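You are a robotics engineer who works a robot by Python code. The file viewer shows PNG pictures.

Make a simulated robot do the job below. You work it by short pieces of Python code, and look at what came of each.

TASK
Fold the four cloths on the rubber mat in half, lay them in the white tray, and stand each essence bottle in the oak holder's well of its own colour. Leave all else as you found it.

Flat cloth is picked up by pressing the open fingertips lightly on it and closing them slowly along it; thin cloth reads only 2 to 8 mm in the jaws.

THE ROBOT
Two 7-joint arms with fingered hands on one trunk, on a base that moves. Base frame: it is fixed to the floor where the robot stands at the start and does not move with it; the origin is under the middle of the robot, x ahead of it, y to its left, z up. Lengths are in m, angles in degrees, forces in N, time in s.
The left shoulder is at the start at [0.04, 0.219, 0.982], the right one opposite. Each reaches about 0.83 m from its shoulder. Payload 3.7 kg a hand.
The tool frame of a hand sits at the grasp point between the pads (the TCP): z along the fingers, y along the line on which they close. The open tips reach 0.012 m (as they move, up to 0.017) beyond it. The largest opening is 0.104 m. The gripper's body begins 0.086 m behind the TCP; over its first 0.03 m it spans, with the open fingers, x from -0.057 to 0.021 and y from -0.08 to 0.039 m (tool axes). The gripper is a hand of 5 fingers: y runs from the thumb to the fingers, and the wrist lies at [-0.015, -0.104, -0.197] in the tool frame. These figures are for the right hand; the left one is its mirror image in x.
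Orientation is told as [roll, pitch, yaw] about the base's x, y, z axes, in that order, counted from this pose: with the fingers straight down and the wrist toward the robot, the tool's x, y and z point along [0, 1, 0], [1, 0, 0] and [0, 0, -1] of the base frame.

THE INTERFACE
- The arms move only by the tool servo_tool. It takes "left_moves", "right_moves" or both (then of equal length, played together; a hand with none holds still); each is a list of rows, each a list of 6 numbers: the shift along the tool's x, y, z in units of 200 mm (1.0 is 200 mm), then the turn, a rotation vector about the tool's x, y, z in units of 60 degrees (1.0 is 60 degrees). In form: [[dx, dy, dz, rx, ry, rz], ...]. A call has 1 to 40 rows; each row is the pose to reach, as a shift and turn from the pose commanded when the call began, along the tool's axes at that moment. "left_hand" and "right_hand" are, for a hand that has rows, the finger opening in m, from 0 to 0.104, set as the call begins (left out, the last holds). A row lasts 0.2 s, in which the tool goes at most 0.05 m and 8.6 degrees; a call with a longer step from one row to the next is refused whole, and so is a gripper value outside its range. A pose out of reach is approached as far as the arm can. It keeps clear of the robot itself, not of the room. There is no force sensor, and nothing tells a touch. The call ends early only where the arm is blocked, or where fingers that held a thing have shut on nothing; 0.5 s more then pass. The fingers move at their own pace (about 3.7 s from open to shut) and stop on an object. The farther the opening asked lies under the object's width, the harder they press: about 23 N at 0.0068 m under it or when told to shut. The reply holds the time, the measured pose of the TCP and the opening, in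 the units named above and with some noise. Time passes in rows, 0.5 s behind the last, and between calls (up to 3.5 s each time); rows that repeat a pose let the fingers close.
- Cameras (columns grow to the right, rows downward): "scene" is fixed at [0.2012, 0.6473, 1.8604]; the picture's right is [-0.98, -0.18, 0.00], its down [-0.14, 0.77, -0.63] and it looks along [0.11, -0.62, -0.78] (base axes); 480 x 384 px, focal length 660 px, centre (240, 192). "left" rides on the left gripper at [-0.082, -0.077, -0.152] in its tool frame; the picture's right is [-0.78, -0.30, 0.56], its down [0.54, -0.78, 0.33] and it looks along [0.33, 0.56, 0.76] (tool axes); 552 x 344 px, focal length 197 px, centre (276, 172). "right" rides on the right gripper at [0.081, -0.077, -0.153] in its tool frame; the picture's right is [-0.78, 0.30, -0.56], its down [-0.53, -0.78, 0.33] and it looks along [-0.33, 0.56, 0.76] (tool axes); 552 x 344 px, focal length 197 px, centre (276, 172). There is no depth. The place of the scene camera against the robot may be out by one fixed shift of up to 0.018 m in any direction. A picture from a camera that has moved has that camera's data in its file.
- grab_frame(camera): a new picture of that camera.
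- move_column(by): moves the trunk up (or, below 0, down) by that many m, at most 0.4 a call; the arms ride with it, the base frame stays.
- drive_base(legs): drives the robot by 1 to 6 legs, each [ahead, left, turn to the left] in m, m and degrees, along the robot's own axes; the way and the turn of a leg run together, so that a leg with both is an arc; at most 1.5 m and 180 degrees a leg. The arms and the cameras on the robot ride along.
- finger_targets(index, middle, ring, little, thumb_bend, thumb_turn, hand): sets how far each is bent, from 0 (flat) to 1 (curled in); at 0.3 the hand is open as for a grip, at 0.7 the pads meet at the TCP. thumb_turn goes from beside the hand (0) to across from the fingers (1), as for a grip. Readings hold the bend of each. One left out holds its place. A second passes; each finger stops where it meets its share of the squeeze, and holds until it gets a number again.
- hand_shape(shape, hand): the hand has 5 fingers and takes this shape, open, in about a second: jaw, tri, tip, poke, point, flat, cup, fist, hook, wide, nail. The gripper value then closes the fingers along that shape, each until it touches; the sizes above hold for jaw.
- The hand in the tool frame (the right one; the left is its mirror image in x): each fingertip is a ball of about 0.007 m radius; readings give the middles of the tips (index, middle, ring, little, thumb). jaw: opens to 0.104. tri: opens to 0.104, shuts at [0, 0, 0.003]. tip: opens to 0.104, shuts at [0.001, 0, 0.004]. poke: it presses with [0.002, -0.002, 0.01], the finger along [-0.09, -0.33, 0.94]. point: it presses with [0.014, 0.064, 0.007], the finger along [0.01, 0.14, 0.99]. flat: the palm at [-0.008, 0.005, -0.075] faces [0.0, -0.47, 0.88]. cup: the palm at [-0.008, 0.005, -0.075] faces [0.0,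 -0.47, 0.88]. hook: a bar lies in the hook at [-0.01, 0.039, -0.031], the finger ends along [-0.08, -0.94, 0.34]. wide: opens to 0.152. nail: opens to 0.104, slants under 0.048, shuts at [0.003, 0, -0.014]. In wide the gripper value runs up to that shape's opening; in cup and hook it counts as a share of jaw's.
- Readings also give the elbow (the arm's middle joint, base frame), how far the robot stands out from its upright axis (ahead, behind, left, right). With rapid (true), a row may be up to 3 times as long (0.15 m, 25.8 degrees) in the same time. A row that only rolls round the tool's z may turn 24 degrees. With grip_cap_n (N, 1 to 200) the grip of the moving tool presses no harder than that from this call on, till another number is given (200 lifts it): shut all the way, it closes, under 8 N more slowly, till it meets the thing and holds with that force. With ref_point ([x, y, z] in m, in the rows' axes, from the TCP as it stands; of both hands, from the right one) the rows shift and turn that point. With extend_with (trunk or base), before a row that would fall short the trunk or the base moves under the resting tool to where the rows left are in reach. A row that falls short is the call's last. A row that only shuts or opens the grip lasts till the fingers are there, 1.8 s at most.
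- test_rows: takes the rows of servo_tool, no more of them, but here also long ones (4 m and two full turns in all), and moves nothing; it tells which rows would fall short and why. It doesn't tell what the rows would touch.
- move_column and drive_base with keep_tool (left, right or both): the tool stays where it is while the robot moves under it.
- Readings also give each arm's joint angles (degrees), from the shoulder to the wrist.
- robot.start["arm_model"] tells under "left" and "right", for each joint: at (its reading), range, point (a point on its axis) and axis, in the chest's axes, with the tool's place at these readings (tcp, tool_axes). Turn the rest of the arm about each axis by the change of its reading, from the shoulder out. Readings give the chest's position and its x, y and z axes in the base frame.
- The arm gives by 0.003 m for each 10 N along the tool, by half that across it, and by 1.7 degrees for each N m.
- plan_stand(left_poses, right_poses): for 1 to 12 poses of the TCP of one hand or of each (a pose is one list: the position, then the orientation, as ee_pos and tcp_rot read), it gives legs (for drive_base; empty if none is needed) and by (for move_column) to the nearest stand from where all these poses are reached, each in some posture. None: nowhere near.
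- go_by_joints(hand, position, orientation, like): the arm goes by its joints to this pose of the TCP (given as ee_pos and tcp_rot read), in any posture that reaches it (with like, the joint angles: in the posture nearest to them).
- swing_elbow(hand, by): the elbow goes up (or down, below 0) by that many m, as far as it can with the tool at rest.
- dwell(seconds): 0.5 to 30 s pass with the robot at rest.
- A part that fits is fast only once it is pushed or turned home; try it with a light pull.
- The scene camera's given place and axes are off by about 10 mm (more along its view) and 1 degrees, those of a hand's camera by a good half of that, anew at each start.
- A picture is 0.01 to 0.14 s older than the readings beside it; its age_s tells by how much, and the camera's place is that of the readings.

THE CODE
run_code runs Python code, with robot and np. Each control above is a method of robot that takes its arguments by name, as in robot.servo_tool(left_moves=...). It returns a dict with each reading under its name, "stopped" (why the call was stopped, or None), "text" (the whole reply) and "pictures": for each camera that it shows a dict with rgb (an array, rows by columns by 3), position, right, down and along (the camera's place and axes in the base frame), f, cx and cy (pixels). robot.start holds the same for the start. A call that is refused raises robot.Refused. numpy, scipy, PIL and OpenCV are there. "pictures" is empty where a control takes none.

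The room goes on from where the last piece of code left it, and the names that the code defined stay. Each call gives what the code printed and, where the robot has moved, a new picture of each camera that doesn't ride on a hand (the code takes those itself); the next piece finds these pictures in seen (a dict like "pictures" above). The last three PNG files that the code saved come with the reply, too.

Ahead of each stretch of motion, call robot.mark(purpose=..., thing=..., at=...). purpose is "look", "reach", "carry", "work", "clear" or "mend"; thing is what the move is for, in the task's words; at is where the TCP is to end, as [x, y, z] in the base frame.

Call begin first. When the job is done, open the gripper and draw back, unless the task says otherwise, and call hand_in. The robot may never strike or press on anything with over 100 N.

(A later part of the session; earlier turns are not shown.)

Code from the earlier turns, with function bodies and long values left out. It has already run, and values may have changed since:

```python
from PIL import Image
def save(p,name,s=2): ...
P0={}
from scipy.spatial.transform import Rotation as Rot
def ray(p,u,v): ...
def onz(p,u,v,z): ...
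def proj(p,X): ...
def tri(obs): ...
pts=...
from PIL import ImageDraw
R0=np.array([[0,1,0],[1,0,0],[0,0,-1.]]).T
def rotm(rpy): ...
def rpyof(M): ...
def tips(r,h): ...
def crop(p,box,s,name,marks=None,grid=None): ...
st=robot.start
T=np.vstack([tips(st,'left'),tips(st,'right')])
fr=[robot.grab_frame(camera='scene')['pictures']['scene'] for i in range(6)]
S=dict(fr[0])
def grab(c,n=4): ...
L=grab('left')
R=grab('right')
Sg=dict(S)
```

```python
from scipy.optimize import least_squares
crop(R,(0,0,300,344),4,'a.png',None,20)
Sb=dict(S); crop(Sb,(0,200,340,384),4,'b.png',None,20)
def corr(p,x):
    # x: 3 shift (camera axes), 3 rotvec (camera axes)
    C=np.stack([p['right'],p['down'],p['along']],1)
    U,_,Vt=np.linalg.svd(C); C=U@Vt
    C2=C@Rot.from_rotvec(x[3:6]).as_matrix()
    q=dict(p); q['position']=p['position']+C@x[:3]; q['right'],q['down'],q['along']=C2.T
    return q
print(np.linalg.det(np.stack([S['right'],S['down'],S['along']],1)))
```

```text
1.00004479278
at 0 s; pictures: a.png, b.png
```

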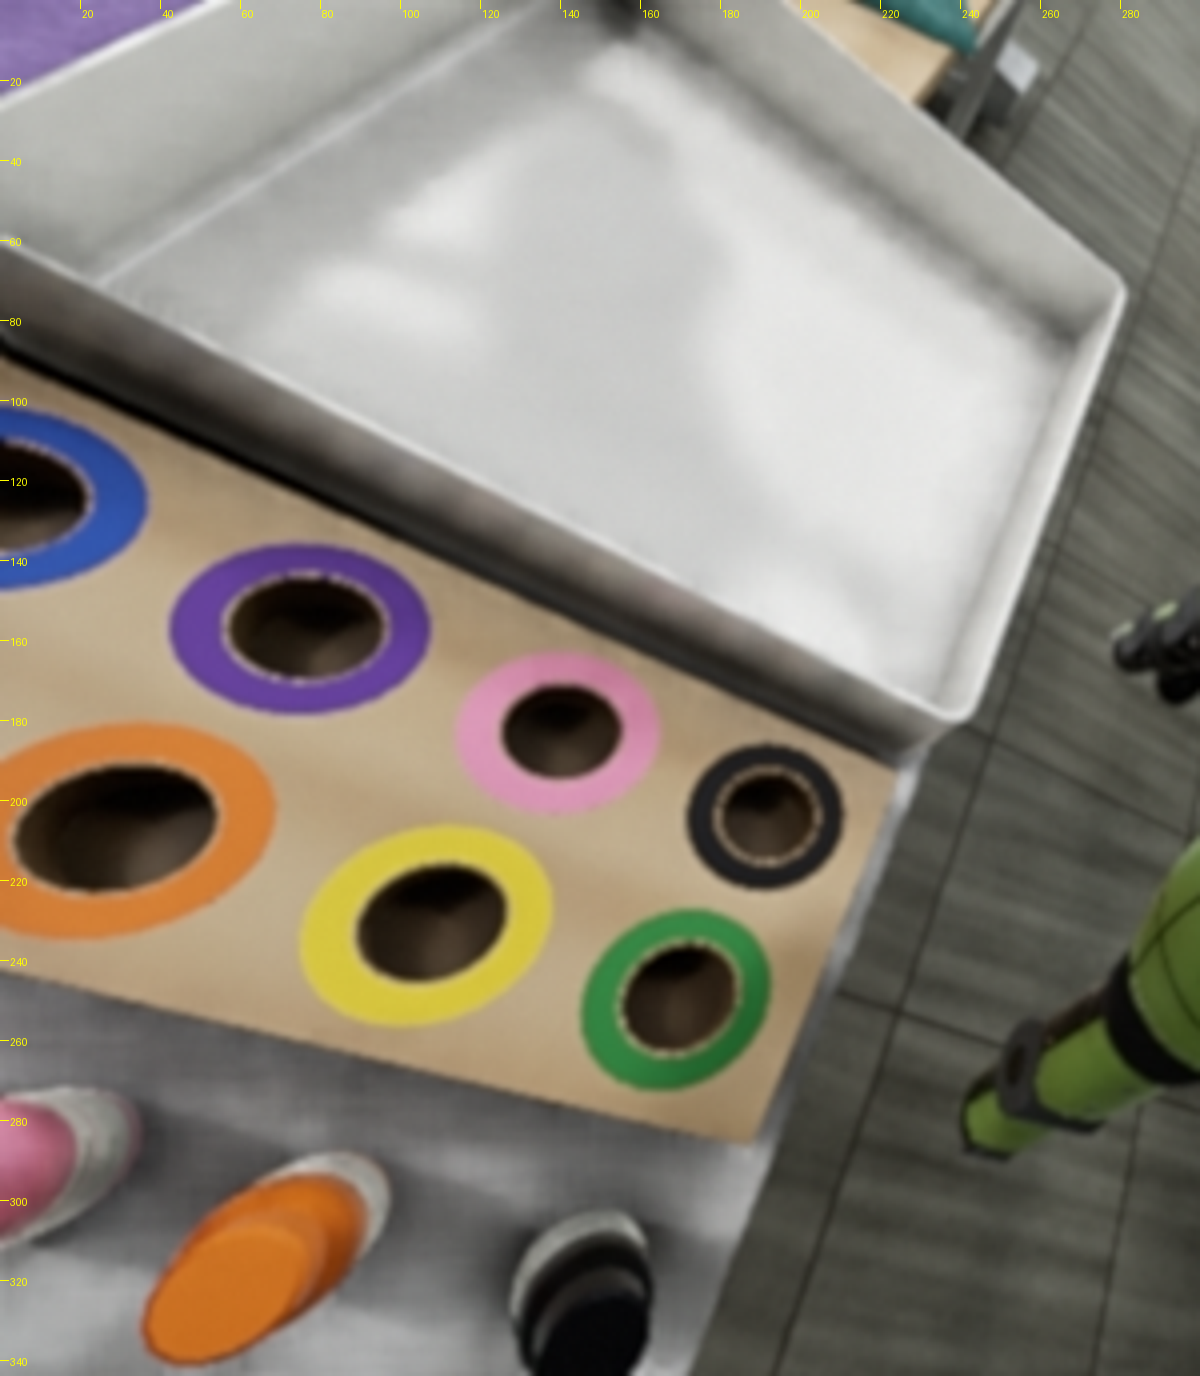

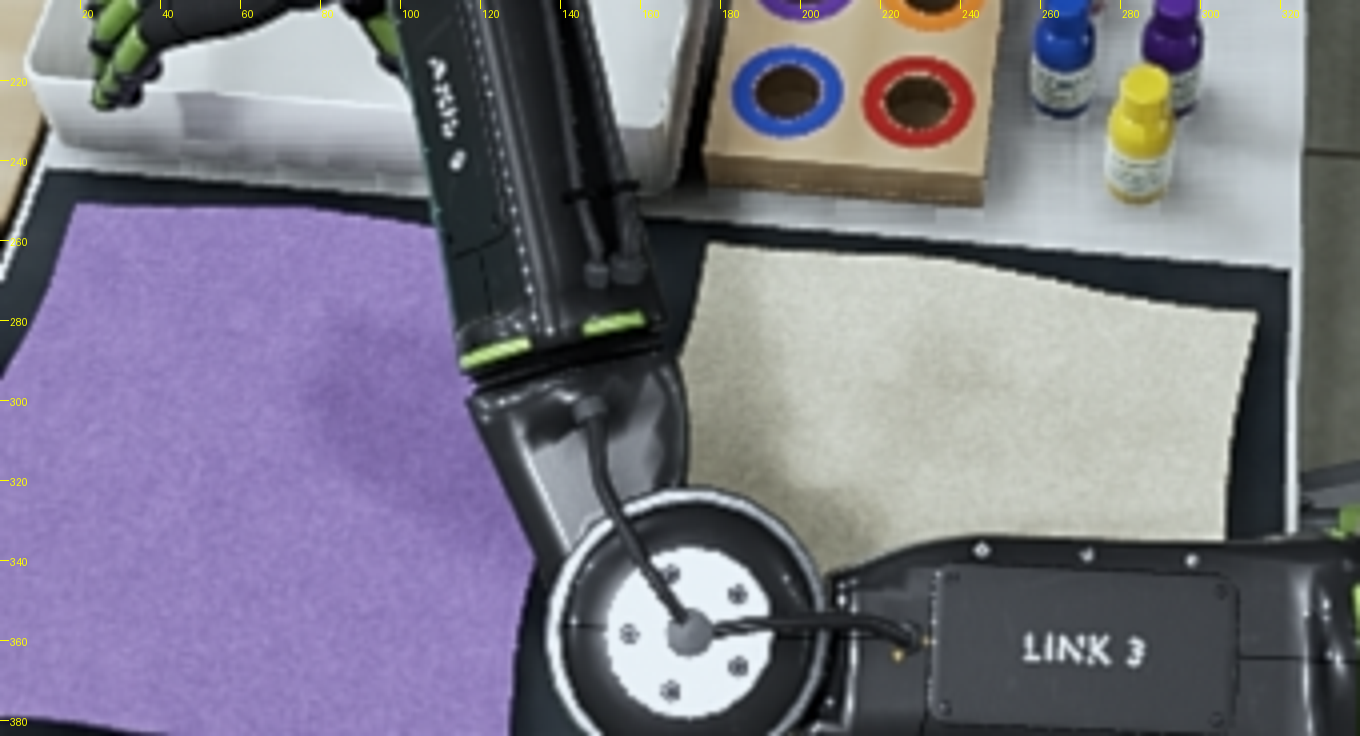

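```python
V={'S':('scene',S),'L0':('left',L),'R0':('right',R)}
OB={ # name:(plane, {view:(u,v)})
'w_black':('hold',{'S':(210.1,143.4),'R0':(191.6,204)}),
'w_green':('hold',{'S':(239.9,145.4),'R0':(169.8,249.4)}),
'w_pink':('hold',{'S':(206,168.1),'R0':(140.5,182.7)}),
'w_yellow':('hold',{'S':(236.6,170.4),'R0':(108.2,230.7)}),
'w_purple':('hold',{'S':(201.5,194.6),'R0':(77,157)}),
'w_orange':('hold',{'S':(233.2,197.1),'R0':(30,206.8)}),
'h_fr':('hold',{'S':(196,129),'R0':(224.3,192.5)}),
'h_nr':('hold',{'S':(257.4,133),'R0':(188,285.7)}),
't_nr':('rim',{'S':(187,116),'R0':(240.5,179)}),
't_fr':('rim',{'S':(49,106.5),'R0':(280.5,71)}),
't_fl':('rim',{'S':(7,218.5),'L0':(296.5,134)}),
't_nl':('rim',{'S':(165,231.5),'L0':(442,341)}),
'p_fr':('mat',{'S':(19,251),'L0':(298.7,165.5)}),
'm_fr':('mat',{'S':(11.5,242),'L0':(303.5,150.5)}),
'c_orange':('cap',{'S':(274.2,152.7),'R0':(57,323)}),
}
KN=[('S',T[9],(249,81.5),1.5),('S',T[5],(188.5,76.5),1.5),('S',T[3],(26,224),2),('S',T[2],(32,223),2),('S',T[1],(37,217),2),
('L0',T[0],(270,166),4),('L0',T[1],(258,173),4),('L0',T[4],(306,285),5),('R0',T[5],(283,163),4),('R0',T[6],(294,171),4),('R0',T[9],(247,282),5)]
ch=np.array(st['chest position']); CA=np.array(st['chest axes']).T
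am=st['arm_model']['left']
LN=[('S',ch+CA@np.array(am['point'][3]),CA@np.array(am['axis'][3]),(172,358)),('S',ch+CA@np.array(am['point'][1]),CA@np.array(am['axis'][1]),(415,343))]
def BA(V,OB,KN,LN,planes0,plane_prior={},sig=0.7,armsig=(0.002,0.004),verbose=True):
    cams=['scene','left','right']; vs=[v for v in V if V[v][0]!='scene']
    names=list(OB); pl=list(planes0)
    x0=[np.zeros(18),np.zeros(6*len(vs)),np.array([planes0[k] for k in pl])]
    X0=[]
    for n in names:
        plane,o=OB[n]
        if plane: 
            X0.append(np.mean([onz(V[v][1],*uv[:2],planes0[plane]) for v,uv in o.items()],0))
        else: X0.append(tri([(V[v][1],*uv[:2]) for v,uv in o.items()])[0])
    x0=np.concatenate(x0+[np.ravel(X0)])
    def unpack(x):
        cc={c:x[6*i:6*i+6] for i,c in enumerate(cams)}
        vv={v:x[18+6*i:24+6*i] for i,v in enumerate(vs)}
        k=18+6*len(vs); pz=dict(zip(pl,x[k:k+len(pl)])); X=dict(zip(names,x[k+len(pl):].reshape(-1,3)))
        return cc,vv,pz,X
    def res(x,show=False):
        cc,vv,pz,X=unpack(x); r=[]
        Q0={v:corr(V[v][1],cc[V[v][0]]) for v in V}
        Q={v:(corr(Q0[v],vv[v]) if v in vv else Q0[v]) for v in V}
        r+=[cc['scene'][:3]/0.013,cc['scene'][3:]/0.012]
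        for c in cams[1:]: r+=[cc[c][:3]/0.004,cc[c][3:]/0.008]
        for v in vs: r+=[vv[v][:3]/armsig[0],vv[v][3:]/armsig[1]]
        for k,(m,s) in plane_prior.items(): r.append([(pz[k]-m)/s])
        for n in names:
            plane,o=OB[n]
            if plane: r.append([(X[n][2]-pz[plane])/0.0007])
            for v,uv in o.items():
                e=proj(Q[v],X[n])-uv[:2]; r.append(e/(uv[2] if len(uv)>2 else sig))
                if show and np.abs(e).max()>1.2: print('  res',n,v,e)
        for v,Xk,uv,s in KN:
            e=proj(Q0[v],Xk)-uv; r.append(e/s)
            if show: print('  kn',v,e)
        for v,p0,ax,uv in LN:
            o,d=ray(Q[v],*uv); n=np.cross(d,ax); e=(p0-o)@n/np.linalg.norm(n); r.append([e/0.003])
            if show: print('  ln',e)
        if show: return Q
        return np.concatenate(r)
    s=least_squares(res,x0,loss='soft_l1',f_scale=2)
    cc,vv,pz,X=unpack(s.x)
    cov=np.linalg.inv(s.jac.T@s.jac); _,_,sz,_=unpack(np.sqrt(np.diag(cov)))
    Q=res(s.x,True) if verbose else None
    print('cost',s.cost,cc,pz,sz,sep='\n')
    return cc,vv,pz,X,Q
cc,vv,pz,X,Q=BA(V,OB,KN,LN,{'hold':0.85,'rim':0.88,'mat':0.82,'cap':0.9})
for k in X: print(k,X[k])
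z=pz['mat']
for n,v,uv in [('p_nr','L0',(394.5,319)),('b_fr','S',(177,260.5)),('b_nr','S',(314,278)),('b n','S',(306,334)),('p_l','S',(0,378)),('p_l2','S',(40,384)),('p_n','S',(127,383)),('m_nr','S',(322.5,267)),('tab nr','S',(327.3,143)),('p l','L0',(220,262)),('p l','L0',(233,343)),('g r','L0',(209,265)),('g r','L0',(218,343))]:
    print(n,onz(Q[v],*uv,z))
```

```text
kn S [-0.8621 -0.619 ]
  kn S [ 1.3459 -1.8271]
  kn S [1.1854 0.4961]
  kn S [0.513  0.6512]
  kn S [0.4881 0.0424]
  kn L0 [-1.0017 -0.0236]
  kn L0 [0.8761 1.3437]
  kn L0 [-3.3041 -5.538 ]
  kn R0 [ 1.0695 -1.5069]
  kn R0 [ 0.965  -1.7409]
  kn R0 [ 1.4747 -4.652 ]
  ln 0.00032385765967606696
  ln -0.000265339652028328
cost
13.681555920152809
{'scene': array([ 0.0081,  0.0097,  0.0181, -0.0065, -0.0019, -0.0156]), 'left': array([-0.0042, -0.0057, -0.0059,  0.0048, -0.0015, -0.0004]), 'right': array([ 0.0035, -0.0018,  0.0031, -0.0058, -0.0021, -0.0043])}
{'hold': np.float64(0.8257267886323426), 'rim': np.float64(0.8548341232175745), 'mat': np.float64(0.8023471698213741), 'cap': np.float64(0.8742205756933648)}
{'hold': np.float64(0.0035176540619246163), 'rim': np.float64(0.0032335943266818693), 'mat': np.float64(0.00435534194411533), 'cap': np.float64(0.003891442336285126)}
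w_black [ 0.4257 -0.2668  0.8257]
w_green [ 0.3637 -0.2731  0.8258]
w_pink [ 0.4194 -0.1991  0.8257]
w_yellow [ 0.3572 -0.2052  0.8257]
w_purple [ 0.4127 -0.1312  0.8256]
w_orange [ 0.3507 -0.1374  0.8256]
h_fr [ 0.4647 -0.3004  0.8258]
h_nr [ 0.335  -0.3146  0.8258]
t_nr [ 0.4845 -0.3068  0.8549]
t_fr [ 0.778  -0.2772  0.8549]
t_fl [0.744  0.0176 0.8548]
t_nl [ 0.4531 -0.012   0.8547]
p_fr [0.7211 0.0514 0.8026]
m_fr [0.7444 0.0321 0.8021]
c_orange [ 0.286  -0.2242  0.8742]
p_nr [0.4674 0.0257 0.8023]
b_fr [0.427  0.0123 0.8023]
b_nr [ 0.1729 -0.0002  0.8023]
b n [0.1727 0.1134 0.8023]
p_l [0.6542 0.2894 0.8023]
p_l2 [0.5863 0.2863 0.8023]
p_n [0.448  0.2571 0.8023]
m_nr [ 0.1604 -0.0267  0.8023]
tab nr [ 0.186  -0.3387  0.8023]
p l [0.6284 0.2922 0.8023]
p l [0.494  0.2864 0.8023]
g r [0.6342 0.3256 0.8023]
g r [0.5007 0.3224 0.8023]
at 0 s; pictures: none, as the robot has not moved
```

```python
from scipy.spatial.transform import Slerp
from scipy.interpolate import PchipInterpolator
TH=np.radians(5.7); RT=Rot.from_euler('z',TH).as_matrix()
def B(x,y,z): return RT@np.array([x,y,z],float)
def TT(p): return np.asarray(p)@RT
def ori(yaw=0,pitch=0,roll=0):
    # in table frame; pitch>0: fingers lean away from the robot (about table y), applied after yaw
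    return RT@Rot.from_euler('x',roll,degrees=True).as_matrix()@Rot.from_euler('y',-pitch,degrees=True).as_matrix()@Rot.from_euler('z',yaw,degrees=True).as_matrix()@R0
CMD={}; LAST=dict(st); HS=['left','right']
def sync(r,hs=HS):
    for h in hs: CMD[h]=(np.array(r[h+'_ee_pos']),rotm(r[h+'_tcp_rot']))
sync(st)
def row(h,p,M,base=None):
    p0,M0=base or CMD[h]
    return list(map(float,np.r_[M0.T@(p-p0)/0.2,Rot.from_matrix(M0.T@M).as_rotvec(degrees=True)/60]))
def show(r,hs=HS,full=False):
    print('t',r['clock'],'stopped',r['stopped'],'base',r['robot x, y, heading'],'chest',r['chest position'])
    for h in hs:
        p=np.array(r[h+'_ee_pos']);M=rotm(r[h+'_tcp_rot'])
        print(h,'T',TT(p),'err',TT(p-CMD[h][0])*1000,'rot',r[h+'_tcp_rot'],'rerr %.1f'%np.degrees(Rot.from_matrix(CMD[h][1].T@M).magnitude()),'gap',r[h+'_finger_gap'],'elbowT',TT(r[h+'_elbow']),'q',r[h+'_joint angles'])
        if full: print('   ',r[h+'_bend'],r[h+'_fingertips'])
def plan(ways,v=0.04,w=7.0,n=None,ease=True):
    # ways: {hand:[(p,M),...]} same number of waypoints; smooth path through them
    hs=list(ways); K=len(ways[hs[0]])
    pts={h:[CMD[h]]+list(ways[h]) for h in hs}
    seg=[max(max(np.linalg.norm(pts[h][i+1][0]-pts[h][i][0])/v,np.degrees(Rot.from_matrix(pts[h][i][1].T@pts[h][i+1][1]).magnitude())/w) for h in hs)+1e-6 for i in range(K)]
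    s=np.r_[0,np.cumsum(seg)]
    f={h:(PchipInterpolator(s,np.array([a[0] for a in pts[h]])),PchipInterpolator(s,np.array([Rot.from_matrix(pts[h][0][1].T@a[1]).as_rotvec() for a in pts[h]]))) for h in hs}
    N=n or max(1,int(np.ceil(s[-1]+(1.5 if ease and s[-1]>1.5 else 0))))
    while True:
        vel=np.ones(N)
        if ease and N>=4: vel[0]=0.5; vel[-1]=0.35; vel[-2]=0.75
        t=np.cumsum(vel)/vel.sum()*s[-1]
        out={h:[(f[h][0](x),pts[h][0][1]@Rot.from_rotvec(f[h][1](x)).as_matrix()) for x in t] for h in hs}
        ok=True
        for h in hs:
            q=[CMD[h]]+out[h]
            for a,b in zip(q,q[1:]):
                if np.linalg.norm(a[0]-b[0])>0.0485 or np.degrees(Rot.from_matrix(a[1].T@b[1]).magnitude())>8.3: ok=False
        if ok: return out
        N+=1
def play(out,grip=None,quiet=False,full=False,**kw):
    global LAST
    a={h+'_moves':[row(h,*q) for q in out[h]] for h in out}
    for h,g in (grip or {}).items(): a[h+'_hand']=g
    r=robot.servo_tool(**a,**kw); LAST=r
    for h in out: CMD[h]=out[h][-1]
    if not quiet or r['stopped']: show(r,list(out),full)
    if r['stopped']:
        print(r['text']); sync(r,list(out))
    return r
def test(out):
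    r=robot.test_rows(**{h+'_moves':[row(h,*q) for q in out[h]] for h in out}); print(r['text']); return r
for sep,yw in [(0.08,0),(0.08,12),(0.08,18),(0.085,15),(0.09,10)]:
    print(sep,yw)
    test(plan({'left':[(B(0.595,0.103+sep,0.92),ori(-yw)),(B(0.595,0.103+sep,0.82),ori(-yw))],'right':[(B(0.595,0.103-sep,0.92),ori(yw)),(B(0.595,0.103-sep,0.82),ori(yw))]}))
print(robot.grab_frame(camera='left').keys())
```

```text
0.08 0
right hand would fall short: row 7, 8, 9, 10, 11, 12, 13, 14, 15, 16, 17, 18, 19, 20, 21 (row 7: joint 1, 2 at its end (1 is at the shoulder); short by 0.028 m and 0.0 degrees; the last pose is in reach with the trunk moved by 0.1 m; with extend_with the robot looks for a place from which the rows are in reach)
left fingertips at the last pose, as now bent (base frame): [[0.632, 0.242, 0.818], [0.631, 0.259, 0.817], [0.63, 0.276, 0.821], [0.626, 0.291, 0.84], [0.515, 0.236, 0.819]]
right fingertips at the last pose, as now bent (base frame): [[0.647, 0.094, 0.818], [0.649, 0.078, 0.817], [0.651, 0.061, 0.821], [0.65, 0.046, 0.84], [0.531, 0.077, 0.819]]
0.08 12
right hand would fall short: row 7, 8, 9, 10, 11, 12, 13, 14, 15, 16, 17, 18, 19, 20, 21 (row 7: joint 1, 2 at its end (1 is at the shoulder); short by 0.018 m and 1.0 degrees; the last pose is in reach with the trunk moved by 0.1 m; with extend_with the robot looks for a place from which the rows are in reach)
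left fingertips at the last pose, as now bent (base frame): [[0.63, 0.23, 0.818], [0.633, 0.247, 0.817], [0.636, 0.263, 0.821], [0.635, 0.279, 0.84], [0.515, 0.249, 0.819]]
right fingertips at the last pose, as now bent (base frame): [[0.643, 0.106, 0.818], [0.649, 0.09, 0.817], [0.654, 0.074, 0.821], [0.657, 0.059, 0.84], [0.533, 0.065, 0.819]]
0.08 18
right hand would fall short: row 7, 8, 9, 10, 11, 12, 13, 14, 15, 16, 17, 18, 19, 20, 21 (row 7: joint 1, 2 at its end (1 is at the shoulder); short by 0.013 m and 1.0 degrees; the last pose is in reach with the trunk moved by 0.1 m; with extend_with the robot looks for a place from which the rows are in reach)
left fingertips at the last pose, as now bent (base frame): [[0.629, 0.224, 0.818], [0.633, 0.24, 0.817], [0.638, 0.257, 0.821], [0.638, 0.272, 0.84], [0.516, 0.255, 0.819]]
right fingertips at the last pose, as now bent (base frame): [[0.64, 0.111, 0.818], [0.648, 0.096, 0.817], [0.655, 0.081, 0.821], [0.659, 0.066, 0.84], [0.535, 0.059, 0.819]]
0.085 15
right hand would fall short: row 7, 8, 9, 10, 11, 12, 13, 14, 15, 16, 17, 18, 19, 20, 21 (row 7: joint 1, 2 at its end (1 is at the shoulder); short by 0.013 m and 1.0 degrees; the last pose is in reach with the trunk moved by 0.1 m; with extend_with the robot looks for a place from which the rows are in reach)
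left fingertips at the last pose, as now bent (base frame): [[0.629, 0.232, 0.818], [0.633, 0.248, 0.817], [0.636, 0.265, 0.821], [0.636, 0.28, 0.84], [0.514, 0.257, 0.819]]
right fingertips at the last pose, as now bent (base frame): [[0.642, 0.104, 0.818], [0.649, 0.088, 0.817], [0.655, 0.072, 0.821], [0.658, 0.058, 0.84], [0.535, 0.057, 0.819]]
0.09 10
right hand would fall short: row 7, 8, 9, 10, 11, 12, 13, 14, 15, 16, 17, 18, 19, 20, 21 (row 7: joint 2 at its end (1 is at the shoulder); short by 0.014 m and 1.0 degrees; the last pose is in reach with the trunk moved by 0.1 m; with extend_with the robot looks for a place from which the rows are in reach)
left fingertips at the last pose, as now bent (base frame): [[0.63, 0.242, 0.818], [0.632, 0.259, 0.817], [0.634, 0.276, 0.821], [0.632, 0.291, 0.84], [0.513, 0.257, 0.819]]
right fingertips at the last pose, as now bent (base frame): [[0.645, 0.094, 0.818], [0.65, 0.078, 0.817], [0.655, 0.062, 0.821], [0.657, 0.047, 0.84], [0.534, 0.057, 0.819]]
dict_keys(['stopped', 'text', 'taken', 'pictures'])
at 0 s; pictures: scene
```

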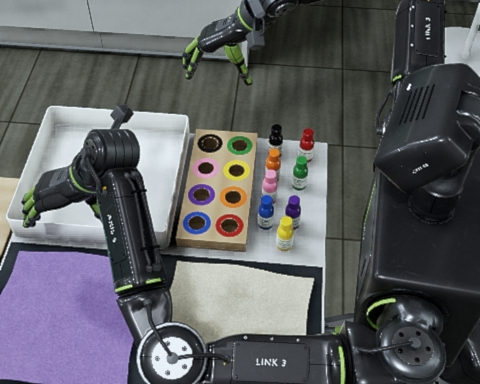

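```python
AM=st['arm_model']
def fk(h,q,chest=None,CAx=None):
    a=AM[h]; Rm=np.eye(3); t=np.zeros(3); P=[]
    for i in range(7):
        p=np.array(a['point'][i]); ax=np.array(a['axis'][i]); ax=ax/np.linalg.norm(ax)
        P.append(Rm@p+t)
        Ri=Rot.from_rotvec(ax*np.radians(q[i]-a['at'][i])).as_matrix()
        t=Rm@(p-Ri@p)+t; Rm=Rm@Ri
    M=np.array(a['tool_axes']).T; U,_,Vt=np.linalg.svd(M); M=U@Vt
    p=Rm@np.array(a['tcp'])+t; M=Rm@M; P=np.array(P)
    if chest is not None:
        CAx=np.eye(3) if CAx is None else CAx
        return chest+CAx@p,CAx@M,chest+P@CAx.T
    return p,M,P
def ik(h,p,M,chest,CAx,q0,ez=None):
    lo,hi=np.array(AM[h]['range']).T
    def f(q):
        a,b,P=fk(h,q,chest,CAx)
        r=[(a-p)*1000,Rot.from_matrix(M.T@b).as_rotvec(degrees=True)*3,(q-q0)*0.003]
        if ez is not None: r.append([(P[3][2]-ez)*30])
        return np.concatenate(r)
    s=least_squares(f,np.clip(q0,lo+3,hi-3),bounds=(lo+2,hi-2))
    a,b,P=fk(h,s.x,chest,CAx)
    return s.x,np.linalg.norm(a-p),P[3]
def stand(xt,yt,head,z): return B(xt,yt,z),Rot.from_euler('z',head,degrees=True).as_matrix()
qn=np.array([60,20,-50,70,50,-60,40.])
def chk(name,stn,poses,dz=-0.08):
    c,A=stand(*stn)
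    for h,(p,M) in poses.items():
        q,e,el=ik(h,p,M,c,A,qn,c[2]+dz)
        print(name,stn,h,'err %.3f'%e,'q',q.round(),'elb',TT(el).round(3))
def pair(x,y,z,sep=0.085,yw=15,pit=0): return {'left':(B(x,y+sep,z),ori(-yw,pit)),'right':(B(x,y-sep,z),ori(yw,pit))}
for zc in (1.05,1.12):
    s0=(0,0,0,zc)
    chk('purple',s0,pair(0.595,0.103,0.81)); chk('beige',s0,pair(0.30,0.10,0.81)); chk('lift beige',s0,pair(0.30,0.10,1.0))
    chk('trayfar',s0,pair(0.72,-0.205,0.92,pit=25)); chk('trayfarhi',s0,pair(0.66,-0.205,1.0,pit=20)); chk('traynear',s0,pair(0.5,-0.205,0.83))
    s1=(0,0.2,5.7,zc)
    chk('green',s1,pair(0.595,0.39,0.81)); chk('nl',s1,pair(0.30,0.39,0.81))
print(robot.plan_stand(left_poses=[list(B(0.595,0.475,0.81))+list(rpyof(ori(-15)))],right_poses=[list(B(0.595,0.305,0.81))+list(rpyof(ori(15)))])['text'])
```

```text
purple (0, 0, 0, 1.05) left err 0.000 q [ 66.  50. -64.  96.  55. -67.  34.] elb [0.284 0.427 0.97 ]
purple (0, 0, 0, 1.05) right err 0.000 q [ 74.   4. -73.  70.  45. -71.  44.] elb [ 0.322 -0.256  0.97 ]
beige (0, 0, 0, 1.05) left err 0.036 q [ 32.  71. -35. 142.  65. -81.  50.] elb [0.165 0.502 0.961]
beige (0, 0, 0, 1.05) right err 0.000 q [  75.   12.  -90.  135.   40. -103.   94.] elb [ 0.315 -0.295  0.97 ]
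lift beige (0, 0, 0, 1.05) left err 0.013 q [  83.   60.  -32.  142.   99. -113.   67.] elb [0.256 0.466 1.047]
lift beige (0, 0, 0, 1.05) right err 0.000 q [  97.    7.  -62.  128.   75. -113.   91.] elb [ 0.326 -0.275  1.1  ]
trayfar (0, 0, 0, 1.05) left err 0.000 q [ 72.  -9. -46.  50.   5. -61.  35.] elb [0.354 0.123 0.97 ]
trayfar (0, 0, 0, 1.05) right err 0.000 q [ 71.  29. -47.  62.  52. -48.  -1.] elb [ 0.275 -0.388  0.97 ]
trayfarhi (0, 0, 0, 1.05) left err 0.000 q [ 71. -17. -26.  64.  -4. -83.  21.] elb [0.34  0.087 0.971]
trayfarhi (0, 0, 0, 1.05) right err 0.000 q [ 70.  27. -28.  75.  45. -75.  -1.] elb [ 0.277 -0.384  0.97 ]
traynear (0, 0, 0, 1.05) left err 0.000 q [ 74.   8. -76.  92.  40. -89.  68.] elb [0.368 0.207 0.97 ]
traynear (0, 0, 0, 1.05) right err 0.000 q [ 61.  56. -57. 105.  63. -68.  24.] elb [ 0.163 -0.491  0.97 ]
green (0, 0.2, 5.7, 1.05) left err 0.000 q [ 66.  50. -61.  87.  63. -63.  19.] elb [0.241 0.653 0.97 ]
green (0, 0.2, 5.7, 1.05) right err 0.000 q [ 74.  -3. -72.  63.  40. -73.  49.] elb [0.344 0.016 0.97 ]
nl (0, 0.2, 5.7, 1.05) left err 0.017 q [ 139.  102. -145.  142.   67.  -61.   30.] elb [0.014 0.733 0.997]
nl (0, 0.2, 5.7, 1.05) right err 0.000 q [  75.   -1.  -90.  123.   41. -107.  100.] elb [0.345 0.009 0.97 ]
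purple (0, 0, 0, 1.12) left err 0.000 q [ 67.  51. -78.  92.  53. -54.  40.] elb [0.284 0.427 1.04 ]
purple (0, 0, 0, 1.12) right err 0.000 q [ 75.   5. -88.  67.  48. -58.  51.] elb [ 0.322 -0.256  1.04 ]
beige (0, 0, 0, 1.12) left err 0.031 q [ 18.  74. -45. 142.  39. -64.  56.] elb [0.135 0.51  1.028]
beige (0, 0, 0, 1.12) right err 0.000 q [  76.   12. -106.  131.   31.  -93.  102.] elb [ 0.315 -0.296  1.04 ]
lift beige (0, 0, 0, 1.12) left err 0.029 q [  60.   57.  -24.  142.   88. -113.   59.] elb [0.249 0.46  1.045]
lift beige (0, 0, 0, 1.12) right err 0.000 q [  86.    8.  -69.  133.   62. -113.   92.] elb [ 0.33  -0.276  1.108]
trayfar (0, 0, 0, 1.12) left err 0.000 q [ 74.  -4. -68.  48.  15. -54.  51.] elb [0.36  0.146 1.04 ]
trayfar (0, 0, 0, 1.12) right err 0.000 q [ 71.  33. -64.  61.  57. -34.   6.] elb [ 0.265 -0.403  1.04 ]
trayfarhi (0, 0, 0, 1.12) left err 0.000 q [ 73.  -3. -54.  67.  15. -76.  41.] elb [0.362 0.154 1.04 ]
trayfarhi (0, 0, 0, 1.12) right err 0.000 q [ 69.  37. -47.  78.  53. -59.   8.] elb [ 0.247 -0.425  1.04 ]
traynear (0, 0, 0, 1.12) left err 0.000 q [ 75.   9. -89.  90.  40. -78.  76.] elb [0.368 0.213 1.04 ]
traynear (0, 0, 0, 1.12) right err 0.000 q [ 62.  57. -71. 103.  59. -55.  28.] elb [ 0.159 -0.493  1.04 ]
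green (0, 0.2, 5.7, 1.12) left err 0.000 q [ 67.  51. -76.  83.  63. -50.  22.] elb [0.24  0.653 1.04 ]
green (0, 0.2, 5.7, 1.12) right err 0.000 q [ 75.  -2. -88.  59.  46. -61.  56.] elb [0.344 0.016 1.04 ]
nl (0, 0.2, 5.7, 1.12) left err 0.008 q [ 114.   95. -145.  142.   36.  -45.   51.] elb [0.033 0.738 1.099]
nl (0, 0.2, 5.7, 1.12) right err 0.000 q [  76.   -1. -104.  119.   36.  -96.  107.] elb [0.345 0.009 1.04 ]
legs: [[0.075, 0.225, 0.0]]
by: 0.1
at 0 s; pictures: scene
```

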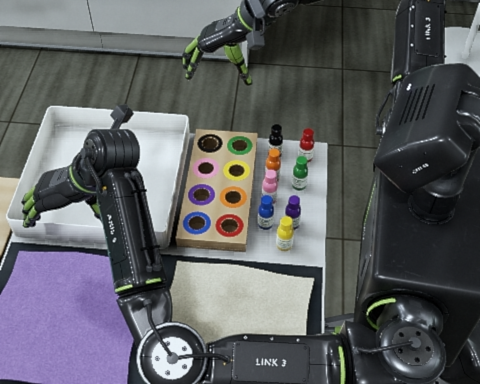

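```python
import time
robot.mark(purpose='reach',thing='purple cloth',at=list(B(0.595,0.103,0.81)))
r=robot.move_column(by=0.12); LAST=r; sync(r); show(r)
L1=grab('left');R1=grab('right')
crop(L1,(0,0,552,344),3,'a.png',None,20);crop(R1,(0,0,330,344),4,'b.png',None,20)
for sep,yw in [(0.08,0),(0.08,12),(0.08,18),(0.085,15)]:
    print(sep,yw)
    a=pair(0.595,0.103,0.92,sep,yw); b=pair(0.595,0.103,0.82,sep,yw)
    test(plan({h:[a[h],b[h]] for h in HS}))
```

```text
t 2.0 stopped None base [-0.0017, 0.002, -0.1] chest [0.0023, -0.0017, 1.101]
left T [ 0.5896 -0.0093  1.0673] err [0. 0. 0.] rot [0.0, 0.5, 0.5] rerr 0.0 gap 0.1037 elbowT [0.3749 0.253  1.134 ] q [94.4, 16.0, -64.3, 78.8, 56.3, -97.6, 53.8]
right T [ 0.3828 -0.3588  1.0861] err [0. 0. 0.] rot [0.2, -0.4, -0.1] rerr 0.0 gap 0.1037 elbowT [ 0.0129 -0.4958  1.2641] q [-1.4, 119.5, 22.4, 119.2, 101.5, -62.1, 41.9]
0.08 0
right hand would fall short: row 7, 8, 9, 10, 11, 12, 13, 14, 15, 16, 17, 18, 19, 20, 21 (row 7: joint 1, 2 at its end (1 is at the shoulder); short by 0.022 m and 0.0 degrees; another posture of the arm reaches the last pose; with extend_with the robot looks for a place from which the rows are in reach)
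left fingertips at the last pose, as now bent (base frame): [[0.632, 0.241, 0.819], [0.632, 0.258, 0.818], [0.631, 0.275, 0.822], [0.626, 0.29, 0.84], [0.515, 0.236, 0.819]]
right fingertips at the last pose, as now bent (base frame): [[0.647, 0.093, 0.819], [0.649, 0.077, 0.818], [0.651, 0.06, 0.822], [0.65, 0.045, 0.841], [0.531, 0.076, 0.819]]
0.08 12
right hand would fall short: row 7, 8, 9, 10, 11, 12, 13, 14, 15, 16, 17, 18, 19, 20, 21 (row 7: joint 1, 2 at its end (1 is at the shoulder); short by 0.011 m and 0.0 degrees; another posture of the arm reaches the last pose; with extend_with the robot looks for a place from which the rows are in reach)
left fingertips at the last pose, as now bent (base frame): [[0.631, 0.229, 0.819], [0.634, 0.246, 0.818], [0.637, 0.263, 0.822], [0.635, 0.278, 0.841], [0.515, 0.248, 0.819]]
right fingertips at the last pose, as now bent (base frame): [[0.643, 0.105, 0.819], [0.649, 0.089, 0.818], [0.654, 0.073, 0.822], [0.657, 0.058, 0.841], [0.533, 0.064, 0.819]]
0.08 18
right hand would fall short: row 7, 8, 9, 10, 11, 12, 13, 14, 15, 16, 17, 18, 19, 20, 21 (row 7: joint 1, 2 at its end (1 is at the shoulder); short by 0.006 m and 0.0 degrees; another posture of the arm reaches the last pose; with extend_with the robot looks for a place from which the rows are in reach)
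left fingertips at the last pose, as now bent (base frame): [[0.629, 0.223, 0.819], [0.634, 0.24, 0.818], [0.639, 0.256, 0.822], [0.639, 0.272, 0.841], [0.516, 0.254, 0.819]]
right fingertips at the last pose, as now bent (base frame): [[0.64, 0.11, 0.819], [0.648, 0.095, 0.818], [0.655, 0.08, 0.822], [0.659, 0.065, 0.841], [0.535, 0.058, 0.819]]
0.085 15
right hand would fall short: row 7, 8, 9, 10, 11, 12, 13, 14, 15, 16, 17, 18, 19, 20, 21 (row 7: joint 1, 2 at its end (1 is at the shoulder); short by 0.006 m and 0.0 degrees; another posture of the arm reaches the last pose; with extend_with the robot looks for a place from which the rows are in reach)
left fingertips at the last pose, as now bent (base frame): [[0.63, 0.231, 0.819], [0.634, 0.248, 0.818], [0.637, 0.265, 0.822], [0.637, 0.28, 0.841], [0.515, 0.256, 0.819]]
right fingertips at the last pose, as now bent (base frame): [[0.642, 0.103, 0.819], [0.649, 0.087, 0.818], [0.655, 0.071, 0.822], [0.658, 0.057, 0.841], [0.535, 0.056, 0.819]]
at 2 s; pictures: scene, a.png, b.png
```

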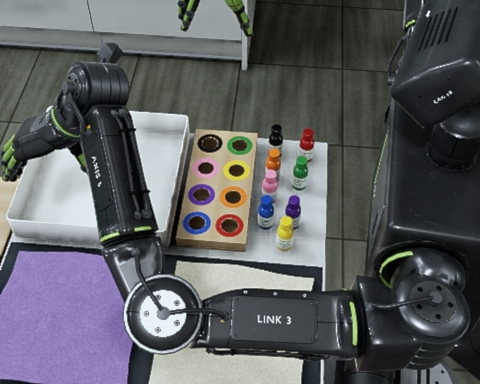

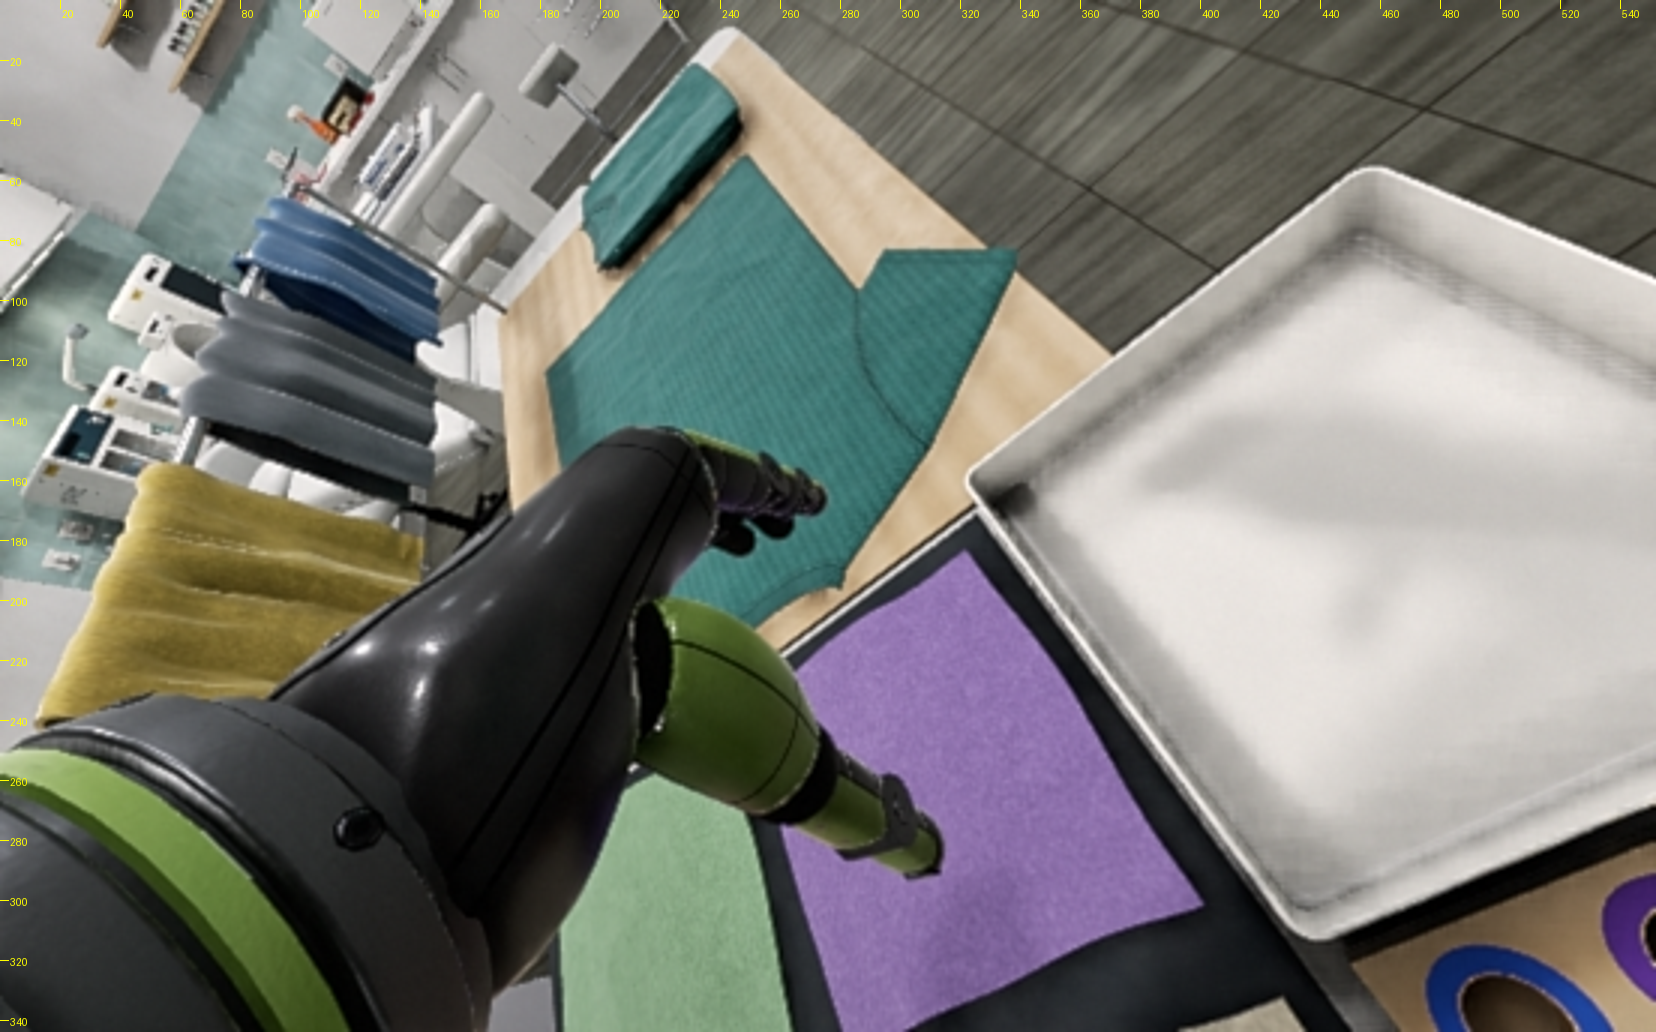

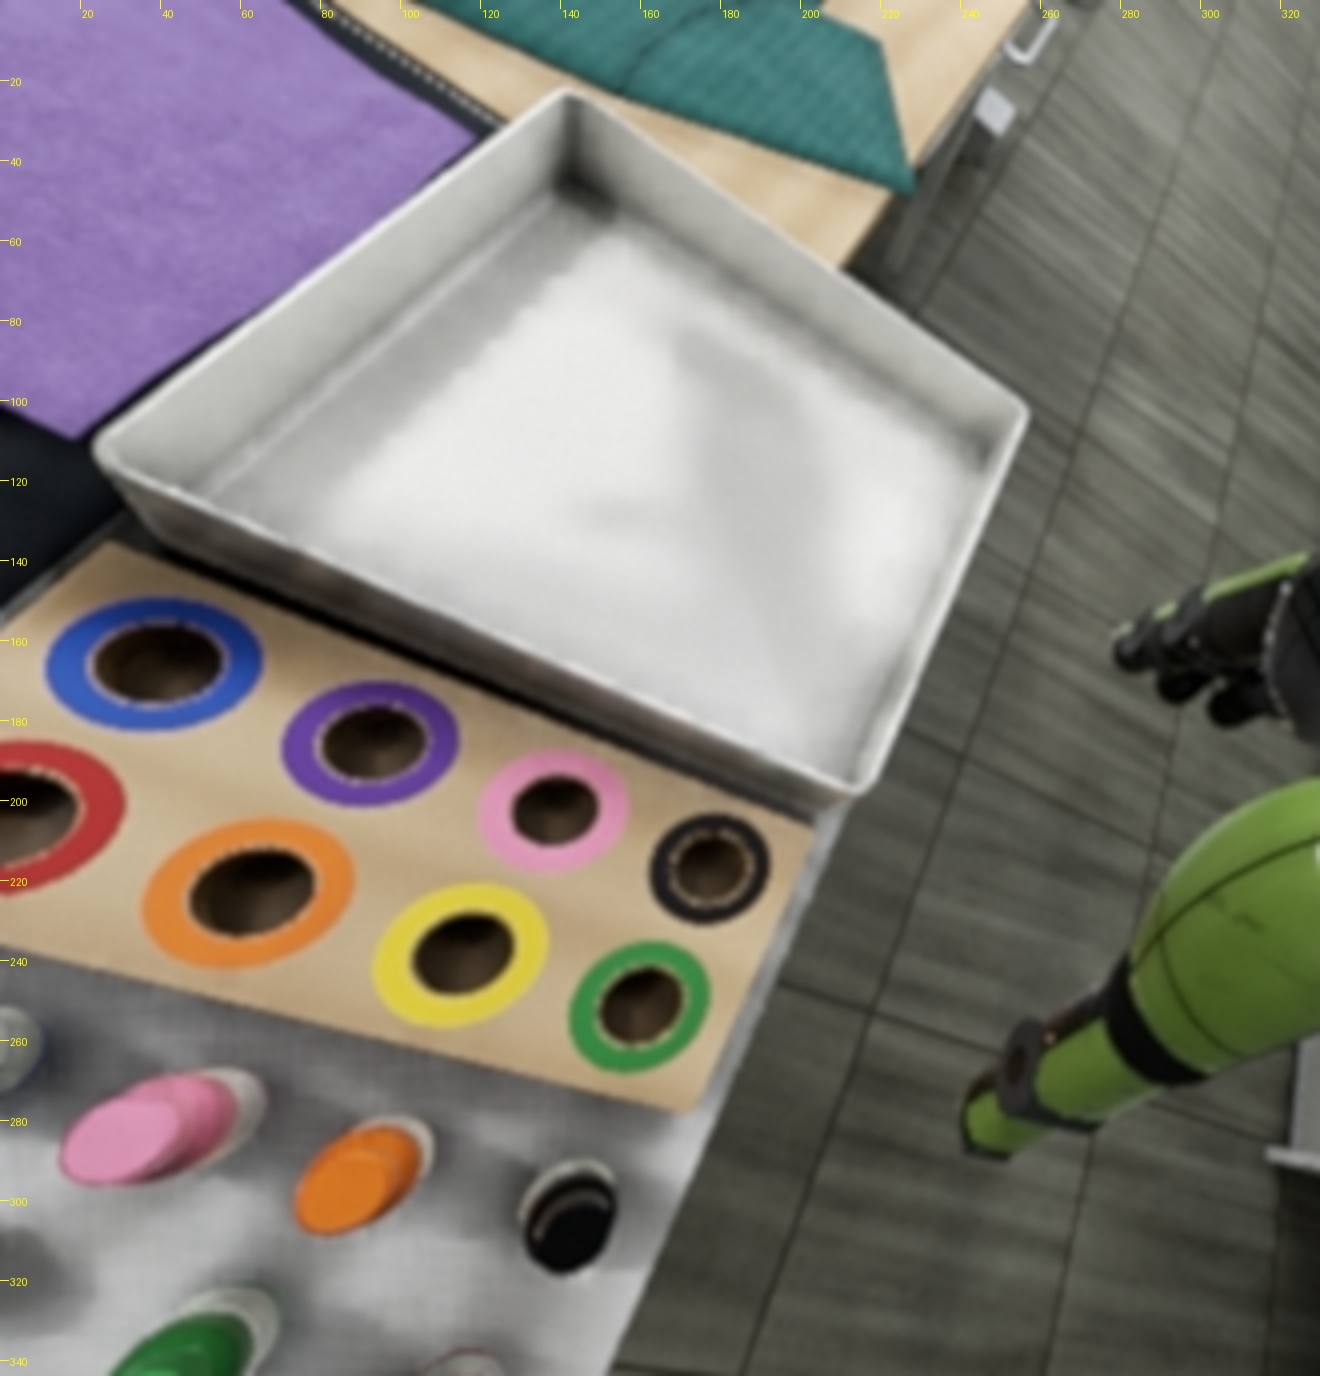

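```python
V['L1']=('left',L1);V['R1']=('right',R1)
def add(n,v,uv,plane=None):
    if n not in OB: OB[n]=(plane,{})
    OB[n][1][v]=uv
for n,uv in {'w_black':(711,868),'w_green':(641,1006),'w_pink':(555,810),'w_yellow':(463,954),'w_purple':(373,743),'w_orange':(252,892),'w_blue':(158,663),'h_fr':(815,826),'h_nr':(693,1111),'t_nr':(862,790),'t_fr':(1025,411),'t_fl':(568,91),'t_nl':(98,450),'c_orange':(341,1193),'h_fl':(110,541),'c_pink':(118,1140),'p_nr':(74,440)}.items():
    add(n,'R1',(uv[0]/4,uv[1]/4),{'w':'hold','h':'hold','c':'cap','p':'mat'}.get(n[0]))
add('w_blue','S',(196.9,222.9));add('h_fl','S',(176,238));add('c_pink','S',(271,173.8));add('p_nr','L0',(394.5,319))
for n,uv in {'t_fr':(1372,169),'t_fl':(969,482),'t_nl':(1312,936),'p_fr':(966,549),'p_nr':(1205,905),'m_fr':(975,514),'h_fl':(1352,962),'b_fr':(1283,997)}.items():
    add(n,'L1',(uv[0]/3,uv[1]/3),'mat')
add('b_fr','S',(177,260.5))
for n in OB:
    if n[:2]=='t_':
        for v in OB[n][1]: OB[n][1][v]=tuple(OB[n][1][v][:2])+(1.5,)
cc,vv,pz,X,Q=BA(V,OB,KN,LN,{'hold':0.826,'rim':0.855,'mat':0.80,'cap':0.875})
for k in X: print(k,TT(X[k]))
c,A=np.array(LAST['chest position']),np.eye(3)
tg=pair(0.595,0.103,0.96)
q1,e,el=ik('right',*tg['right'],c,A,qn,c[2]-0.05); print(q1,e,el)
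q0=np.array(LAST['right_joint angles'])
for s in np.linspace(0,1,9):
    p,M,Pj=fk('right',q0+(q1-q0)*s,c,A); print(TT(p),'elb',TT(Pj[3]),'wr',TT(Pj[5]))
```

```text
res t_nl L1 [-2.0481  0.0169]
  kn S [-0.9355 -0.8783]
  kn S [ 1.256  -2.0181]
  kn S [1.2945 0.8319]
  kn S [0.6322 0.9403]
  kn S [0.5975 0.3103]
  kn L0 [-0.7516  0.1622]
  kn L0 [1.0367 1.5324]
  kn L0 [-3.0587 -4.5142]
  kn R0 [ 1.4639 -1.7764]
  kn R0 [ 1.3101 -1.9753]
  kn R0 [ 1.7148 -5.3401]
  ln 0.00017189147702547736
  ln -0.00028334793835074014
cost
17.254505502422973
{'scene': array([ 0.0094,  0.0068,  0.0179, -0.0091, -0.003 , -0.0143]), 'left': array([-0.0048, -0.0055, -0.0049,  0.0068, -0.0002, -0.0041]), 'right': array([ 0.003 , -0.0015,  0.0029, -0.0059, -0.002 , -0.0075])}
{'hold': np.float64(0.8250325817329075), 'rim': np.float64(0.8544789389236431), 'mat': np.float64(0.8034006114030993), 'cap': np.float64(0.8739799897338795)}
{'hold': np.float64(0.003082277663024956), 'rim': np.float64(0.0033936585983537354), 'mat': np.float64(0.0033916085812335014), 'cap': np.float64(0.003207642221623176)}
w_black [ 0.3975 -0.3077  0.825 ]
w_green [ 0.335  -0.3079  0.8251]
w_pink [ 0.3977 -0.2395  0.8251]
w_yellow [ 0.335  -0.2395  0.825 ]
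w_purple [ 0.3976 -0.1711  0.825 ]
w_orange [ 0.3352 -0.1712  0.825 ]
h_fr [ 0.4334 -0.3446  0.8252]
h_nr [ 0.3024 -0.3463  0.8251]
t_nr [ 0.4518 -0.353   0.8545]
t_fr [ 0.7458 -0.3516  0.8545]
t_fl [ 0.7424 -0.0566  0.8545]
t_nl [ 0.4512 -0.0582  0.8544]
p_fr [ 0.723  -0.0204  0.8035]
m_fr [ 0.744  -0.0418  0.8032]
c_orange [ 0.2622 -0.2513  0.8739]
w_blue [ 0.3976 -0.1027  0.825 ]
h_fl [ 0.4324 -0.0653  0.8249]
c_pink [ 0.2651 -0.1961  0.874 ]
p_nr [ 0.4695 -0.0219  0.8034]
b_fr [ 0.4261 -0.0286  0.8035]
[ 78.9411   0.8865 -60.6687  70.4631  44.7358 -83.856   38.036 ] 4.8237288709754803e-08 [ 0.3546 -0.207   1.051 ]
[ 0.3821 -0.3578  1.0888] elb [ 0.0143 -0.4955  1.2647] wr [ 0.2747 -0.3617  1.2849]
[ 0.3932 -0.4313  1.0759] elb [-0.0047 -0.5273  1.1887] wr [ 0.2679 -0.4459  1.2606]
[ 0.4118 -0.4693  1.0303] elb [ 0.0066 -0.54    1.1085] wr [ 0.2797 -0.5002  1.2082]
[ 0.4478 -0.4601  0.9721] elb [ 0.0467 -0.5325  1.0374] wr [ 0.3184 -0.5131  1.1467]
[ 0.4974 -0.4038  0.9233] elb [ 0.1087 -0.5049  0.9869] wr [ 0.3793 -0.4796  1.0975]
[ 0.5473 -0.3109  0.8986] elb [ 0.1811 -0.4587  0.9642] wr [ 0.4465 -0.4023  1.0761]
[ 0.5836 -0.1987  0.9005] elb [ 0.2505 -0.3966  0.9709] wr [ 0.4988 -0.2907  1.0859]
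[ 0.5992 -0.0849  0.9235] elb [ 0.3041 -0.3225  1.0029] wr [ 0.5187 -0.1591  1.1185]
[0.595 0.018 0.96 ] elb [ 0.3323 -0.2412  1.051 ] wr [ 0.498  -0.0236  1.1572]
at 2 s; pictures: none, as the robot has not moved
```

```python
tg=pair(0.596,0.103,1.0)
robot.mark(purpose='reach',thing='purple cloth',at=list(tg['left'][0]))
r=play(plan({'left':[tg['left']]}),{'left':0.06})
q1,e,el=ik('right',*tg['right'],c,A,qn,c[2]-0.03); print(q1)
robot.mark(purpose='reach',thing='purple cloth',at=list(tg['right'][0]))
r=robot.go_by_joints(hand='right',position=list(map(float,tg['right'][0])),orientation=list(map(float,rpyof(tg['right'][1]))),like=list(map(float,q1)))
LAST=r; CMD['right']=tg['right']; show(r,full=True); print(r['text'][:300])
L2=grab('left');R2=grab('right');S2=grab('scene')
crop(L2,(0,0,552,344),3,'a.png',None,20);crop(R2,(0,0,552,344),3,'b.png',None,20);crop(S2,(0,0,480,384),3,'c.png',None,20)
```

```text
t 4.5 stopped None base [-0.0017, 0.002, -0.1] chest [0.0014, -0.0003, 1.1003]
left T [0.5957 0.189  1.0016] err [-0.2863  0.9682  1.6   ] rot [-0.1, 0.0, -9.1] rerr 0.2 gap 0.0594 elbowT [0.3058 0.4155 1.0749] q [80.6, 48.0, -57.5, 93.6, 65.3, -83.8, 30.1]
[ 82.3721  -0.9638 -56.9238  68.0272  45.4338 -87.4829  35.7206]
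t 9.7 stopped None base [-0.0017, 0.002, -0.1] chest [0.003, 0.0017, 1.1003]
left T [0.5957 0.1903 1.0011] err [-0.2567  2.2717  1.1   ] rot [-0.2, 0.0, -9.1] rerr 0.3 gap 0.0594 elbowT [0.3058 0.4155 1.0749] q [80.6, 48.1, -57.5, 94.0, 65.2, -84.0, 30.3]
    [0.47, 0.47, 0.47, 0.48, 0.48, 1.0] [[-0.006, 0.0382, 0.0037], [0.0111, 0.0369, 0.0046], [0.0269, 0.038, 0.0004], [0.0429, 0.0362, -0.0112], [-0.0006, -0.0372, 0.0034]]
right T [0.5958 0.0182 0.9998] err [-0.2447  0.2198 -0.2   ] rot [0.2, 0.1, 20.6] rerr 0.2 gap 0.1037 elbowT [ 0.3344 -0.2334  1.0709] q [82.5, -0.6, -56.8, 68.9, 45.6, -88.0, 36.1]
    [0.3, 0.3, 0.3, 0.3, 0.3, 0.97] [[0.0058, 0.0577, 0.003], [-0.0109, 0.059, 0.0043], [-0.0282, 0.0597, -0.0001], [-0.0431, 0.0571, -0.0198], [0.0003, -0.0583, 0.002]]
clock: 9.7
left_ee_pos: [0.5739, 0.2485, 1.0011]
left_tcp_rot: [-0.2, 0.0, -9.1]
left_finger_gap: 0.0594
left_shape: jaw
left_bend: [0.47, 0.47, 0.47, 0.48, 0.48, 1.0]
left_fingertips: [[-0.006, 0.0382, 0.0037], [0.0111, 0.0369, 0.0046], [0.0269, 0.038, 0.0004], [0.0429, 0.0362, -0.0112], [-0.0006,
at 10 s; pictures: scene, a.png, b.png, c.png
```

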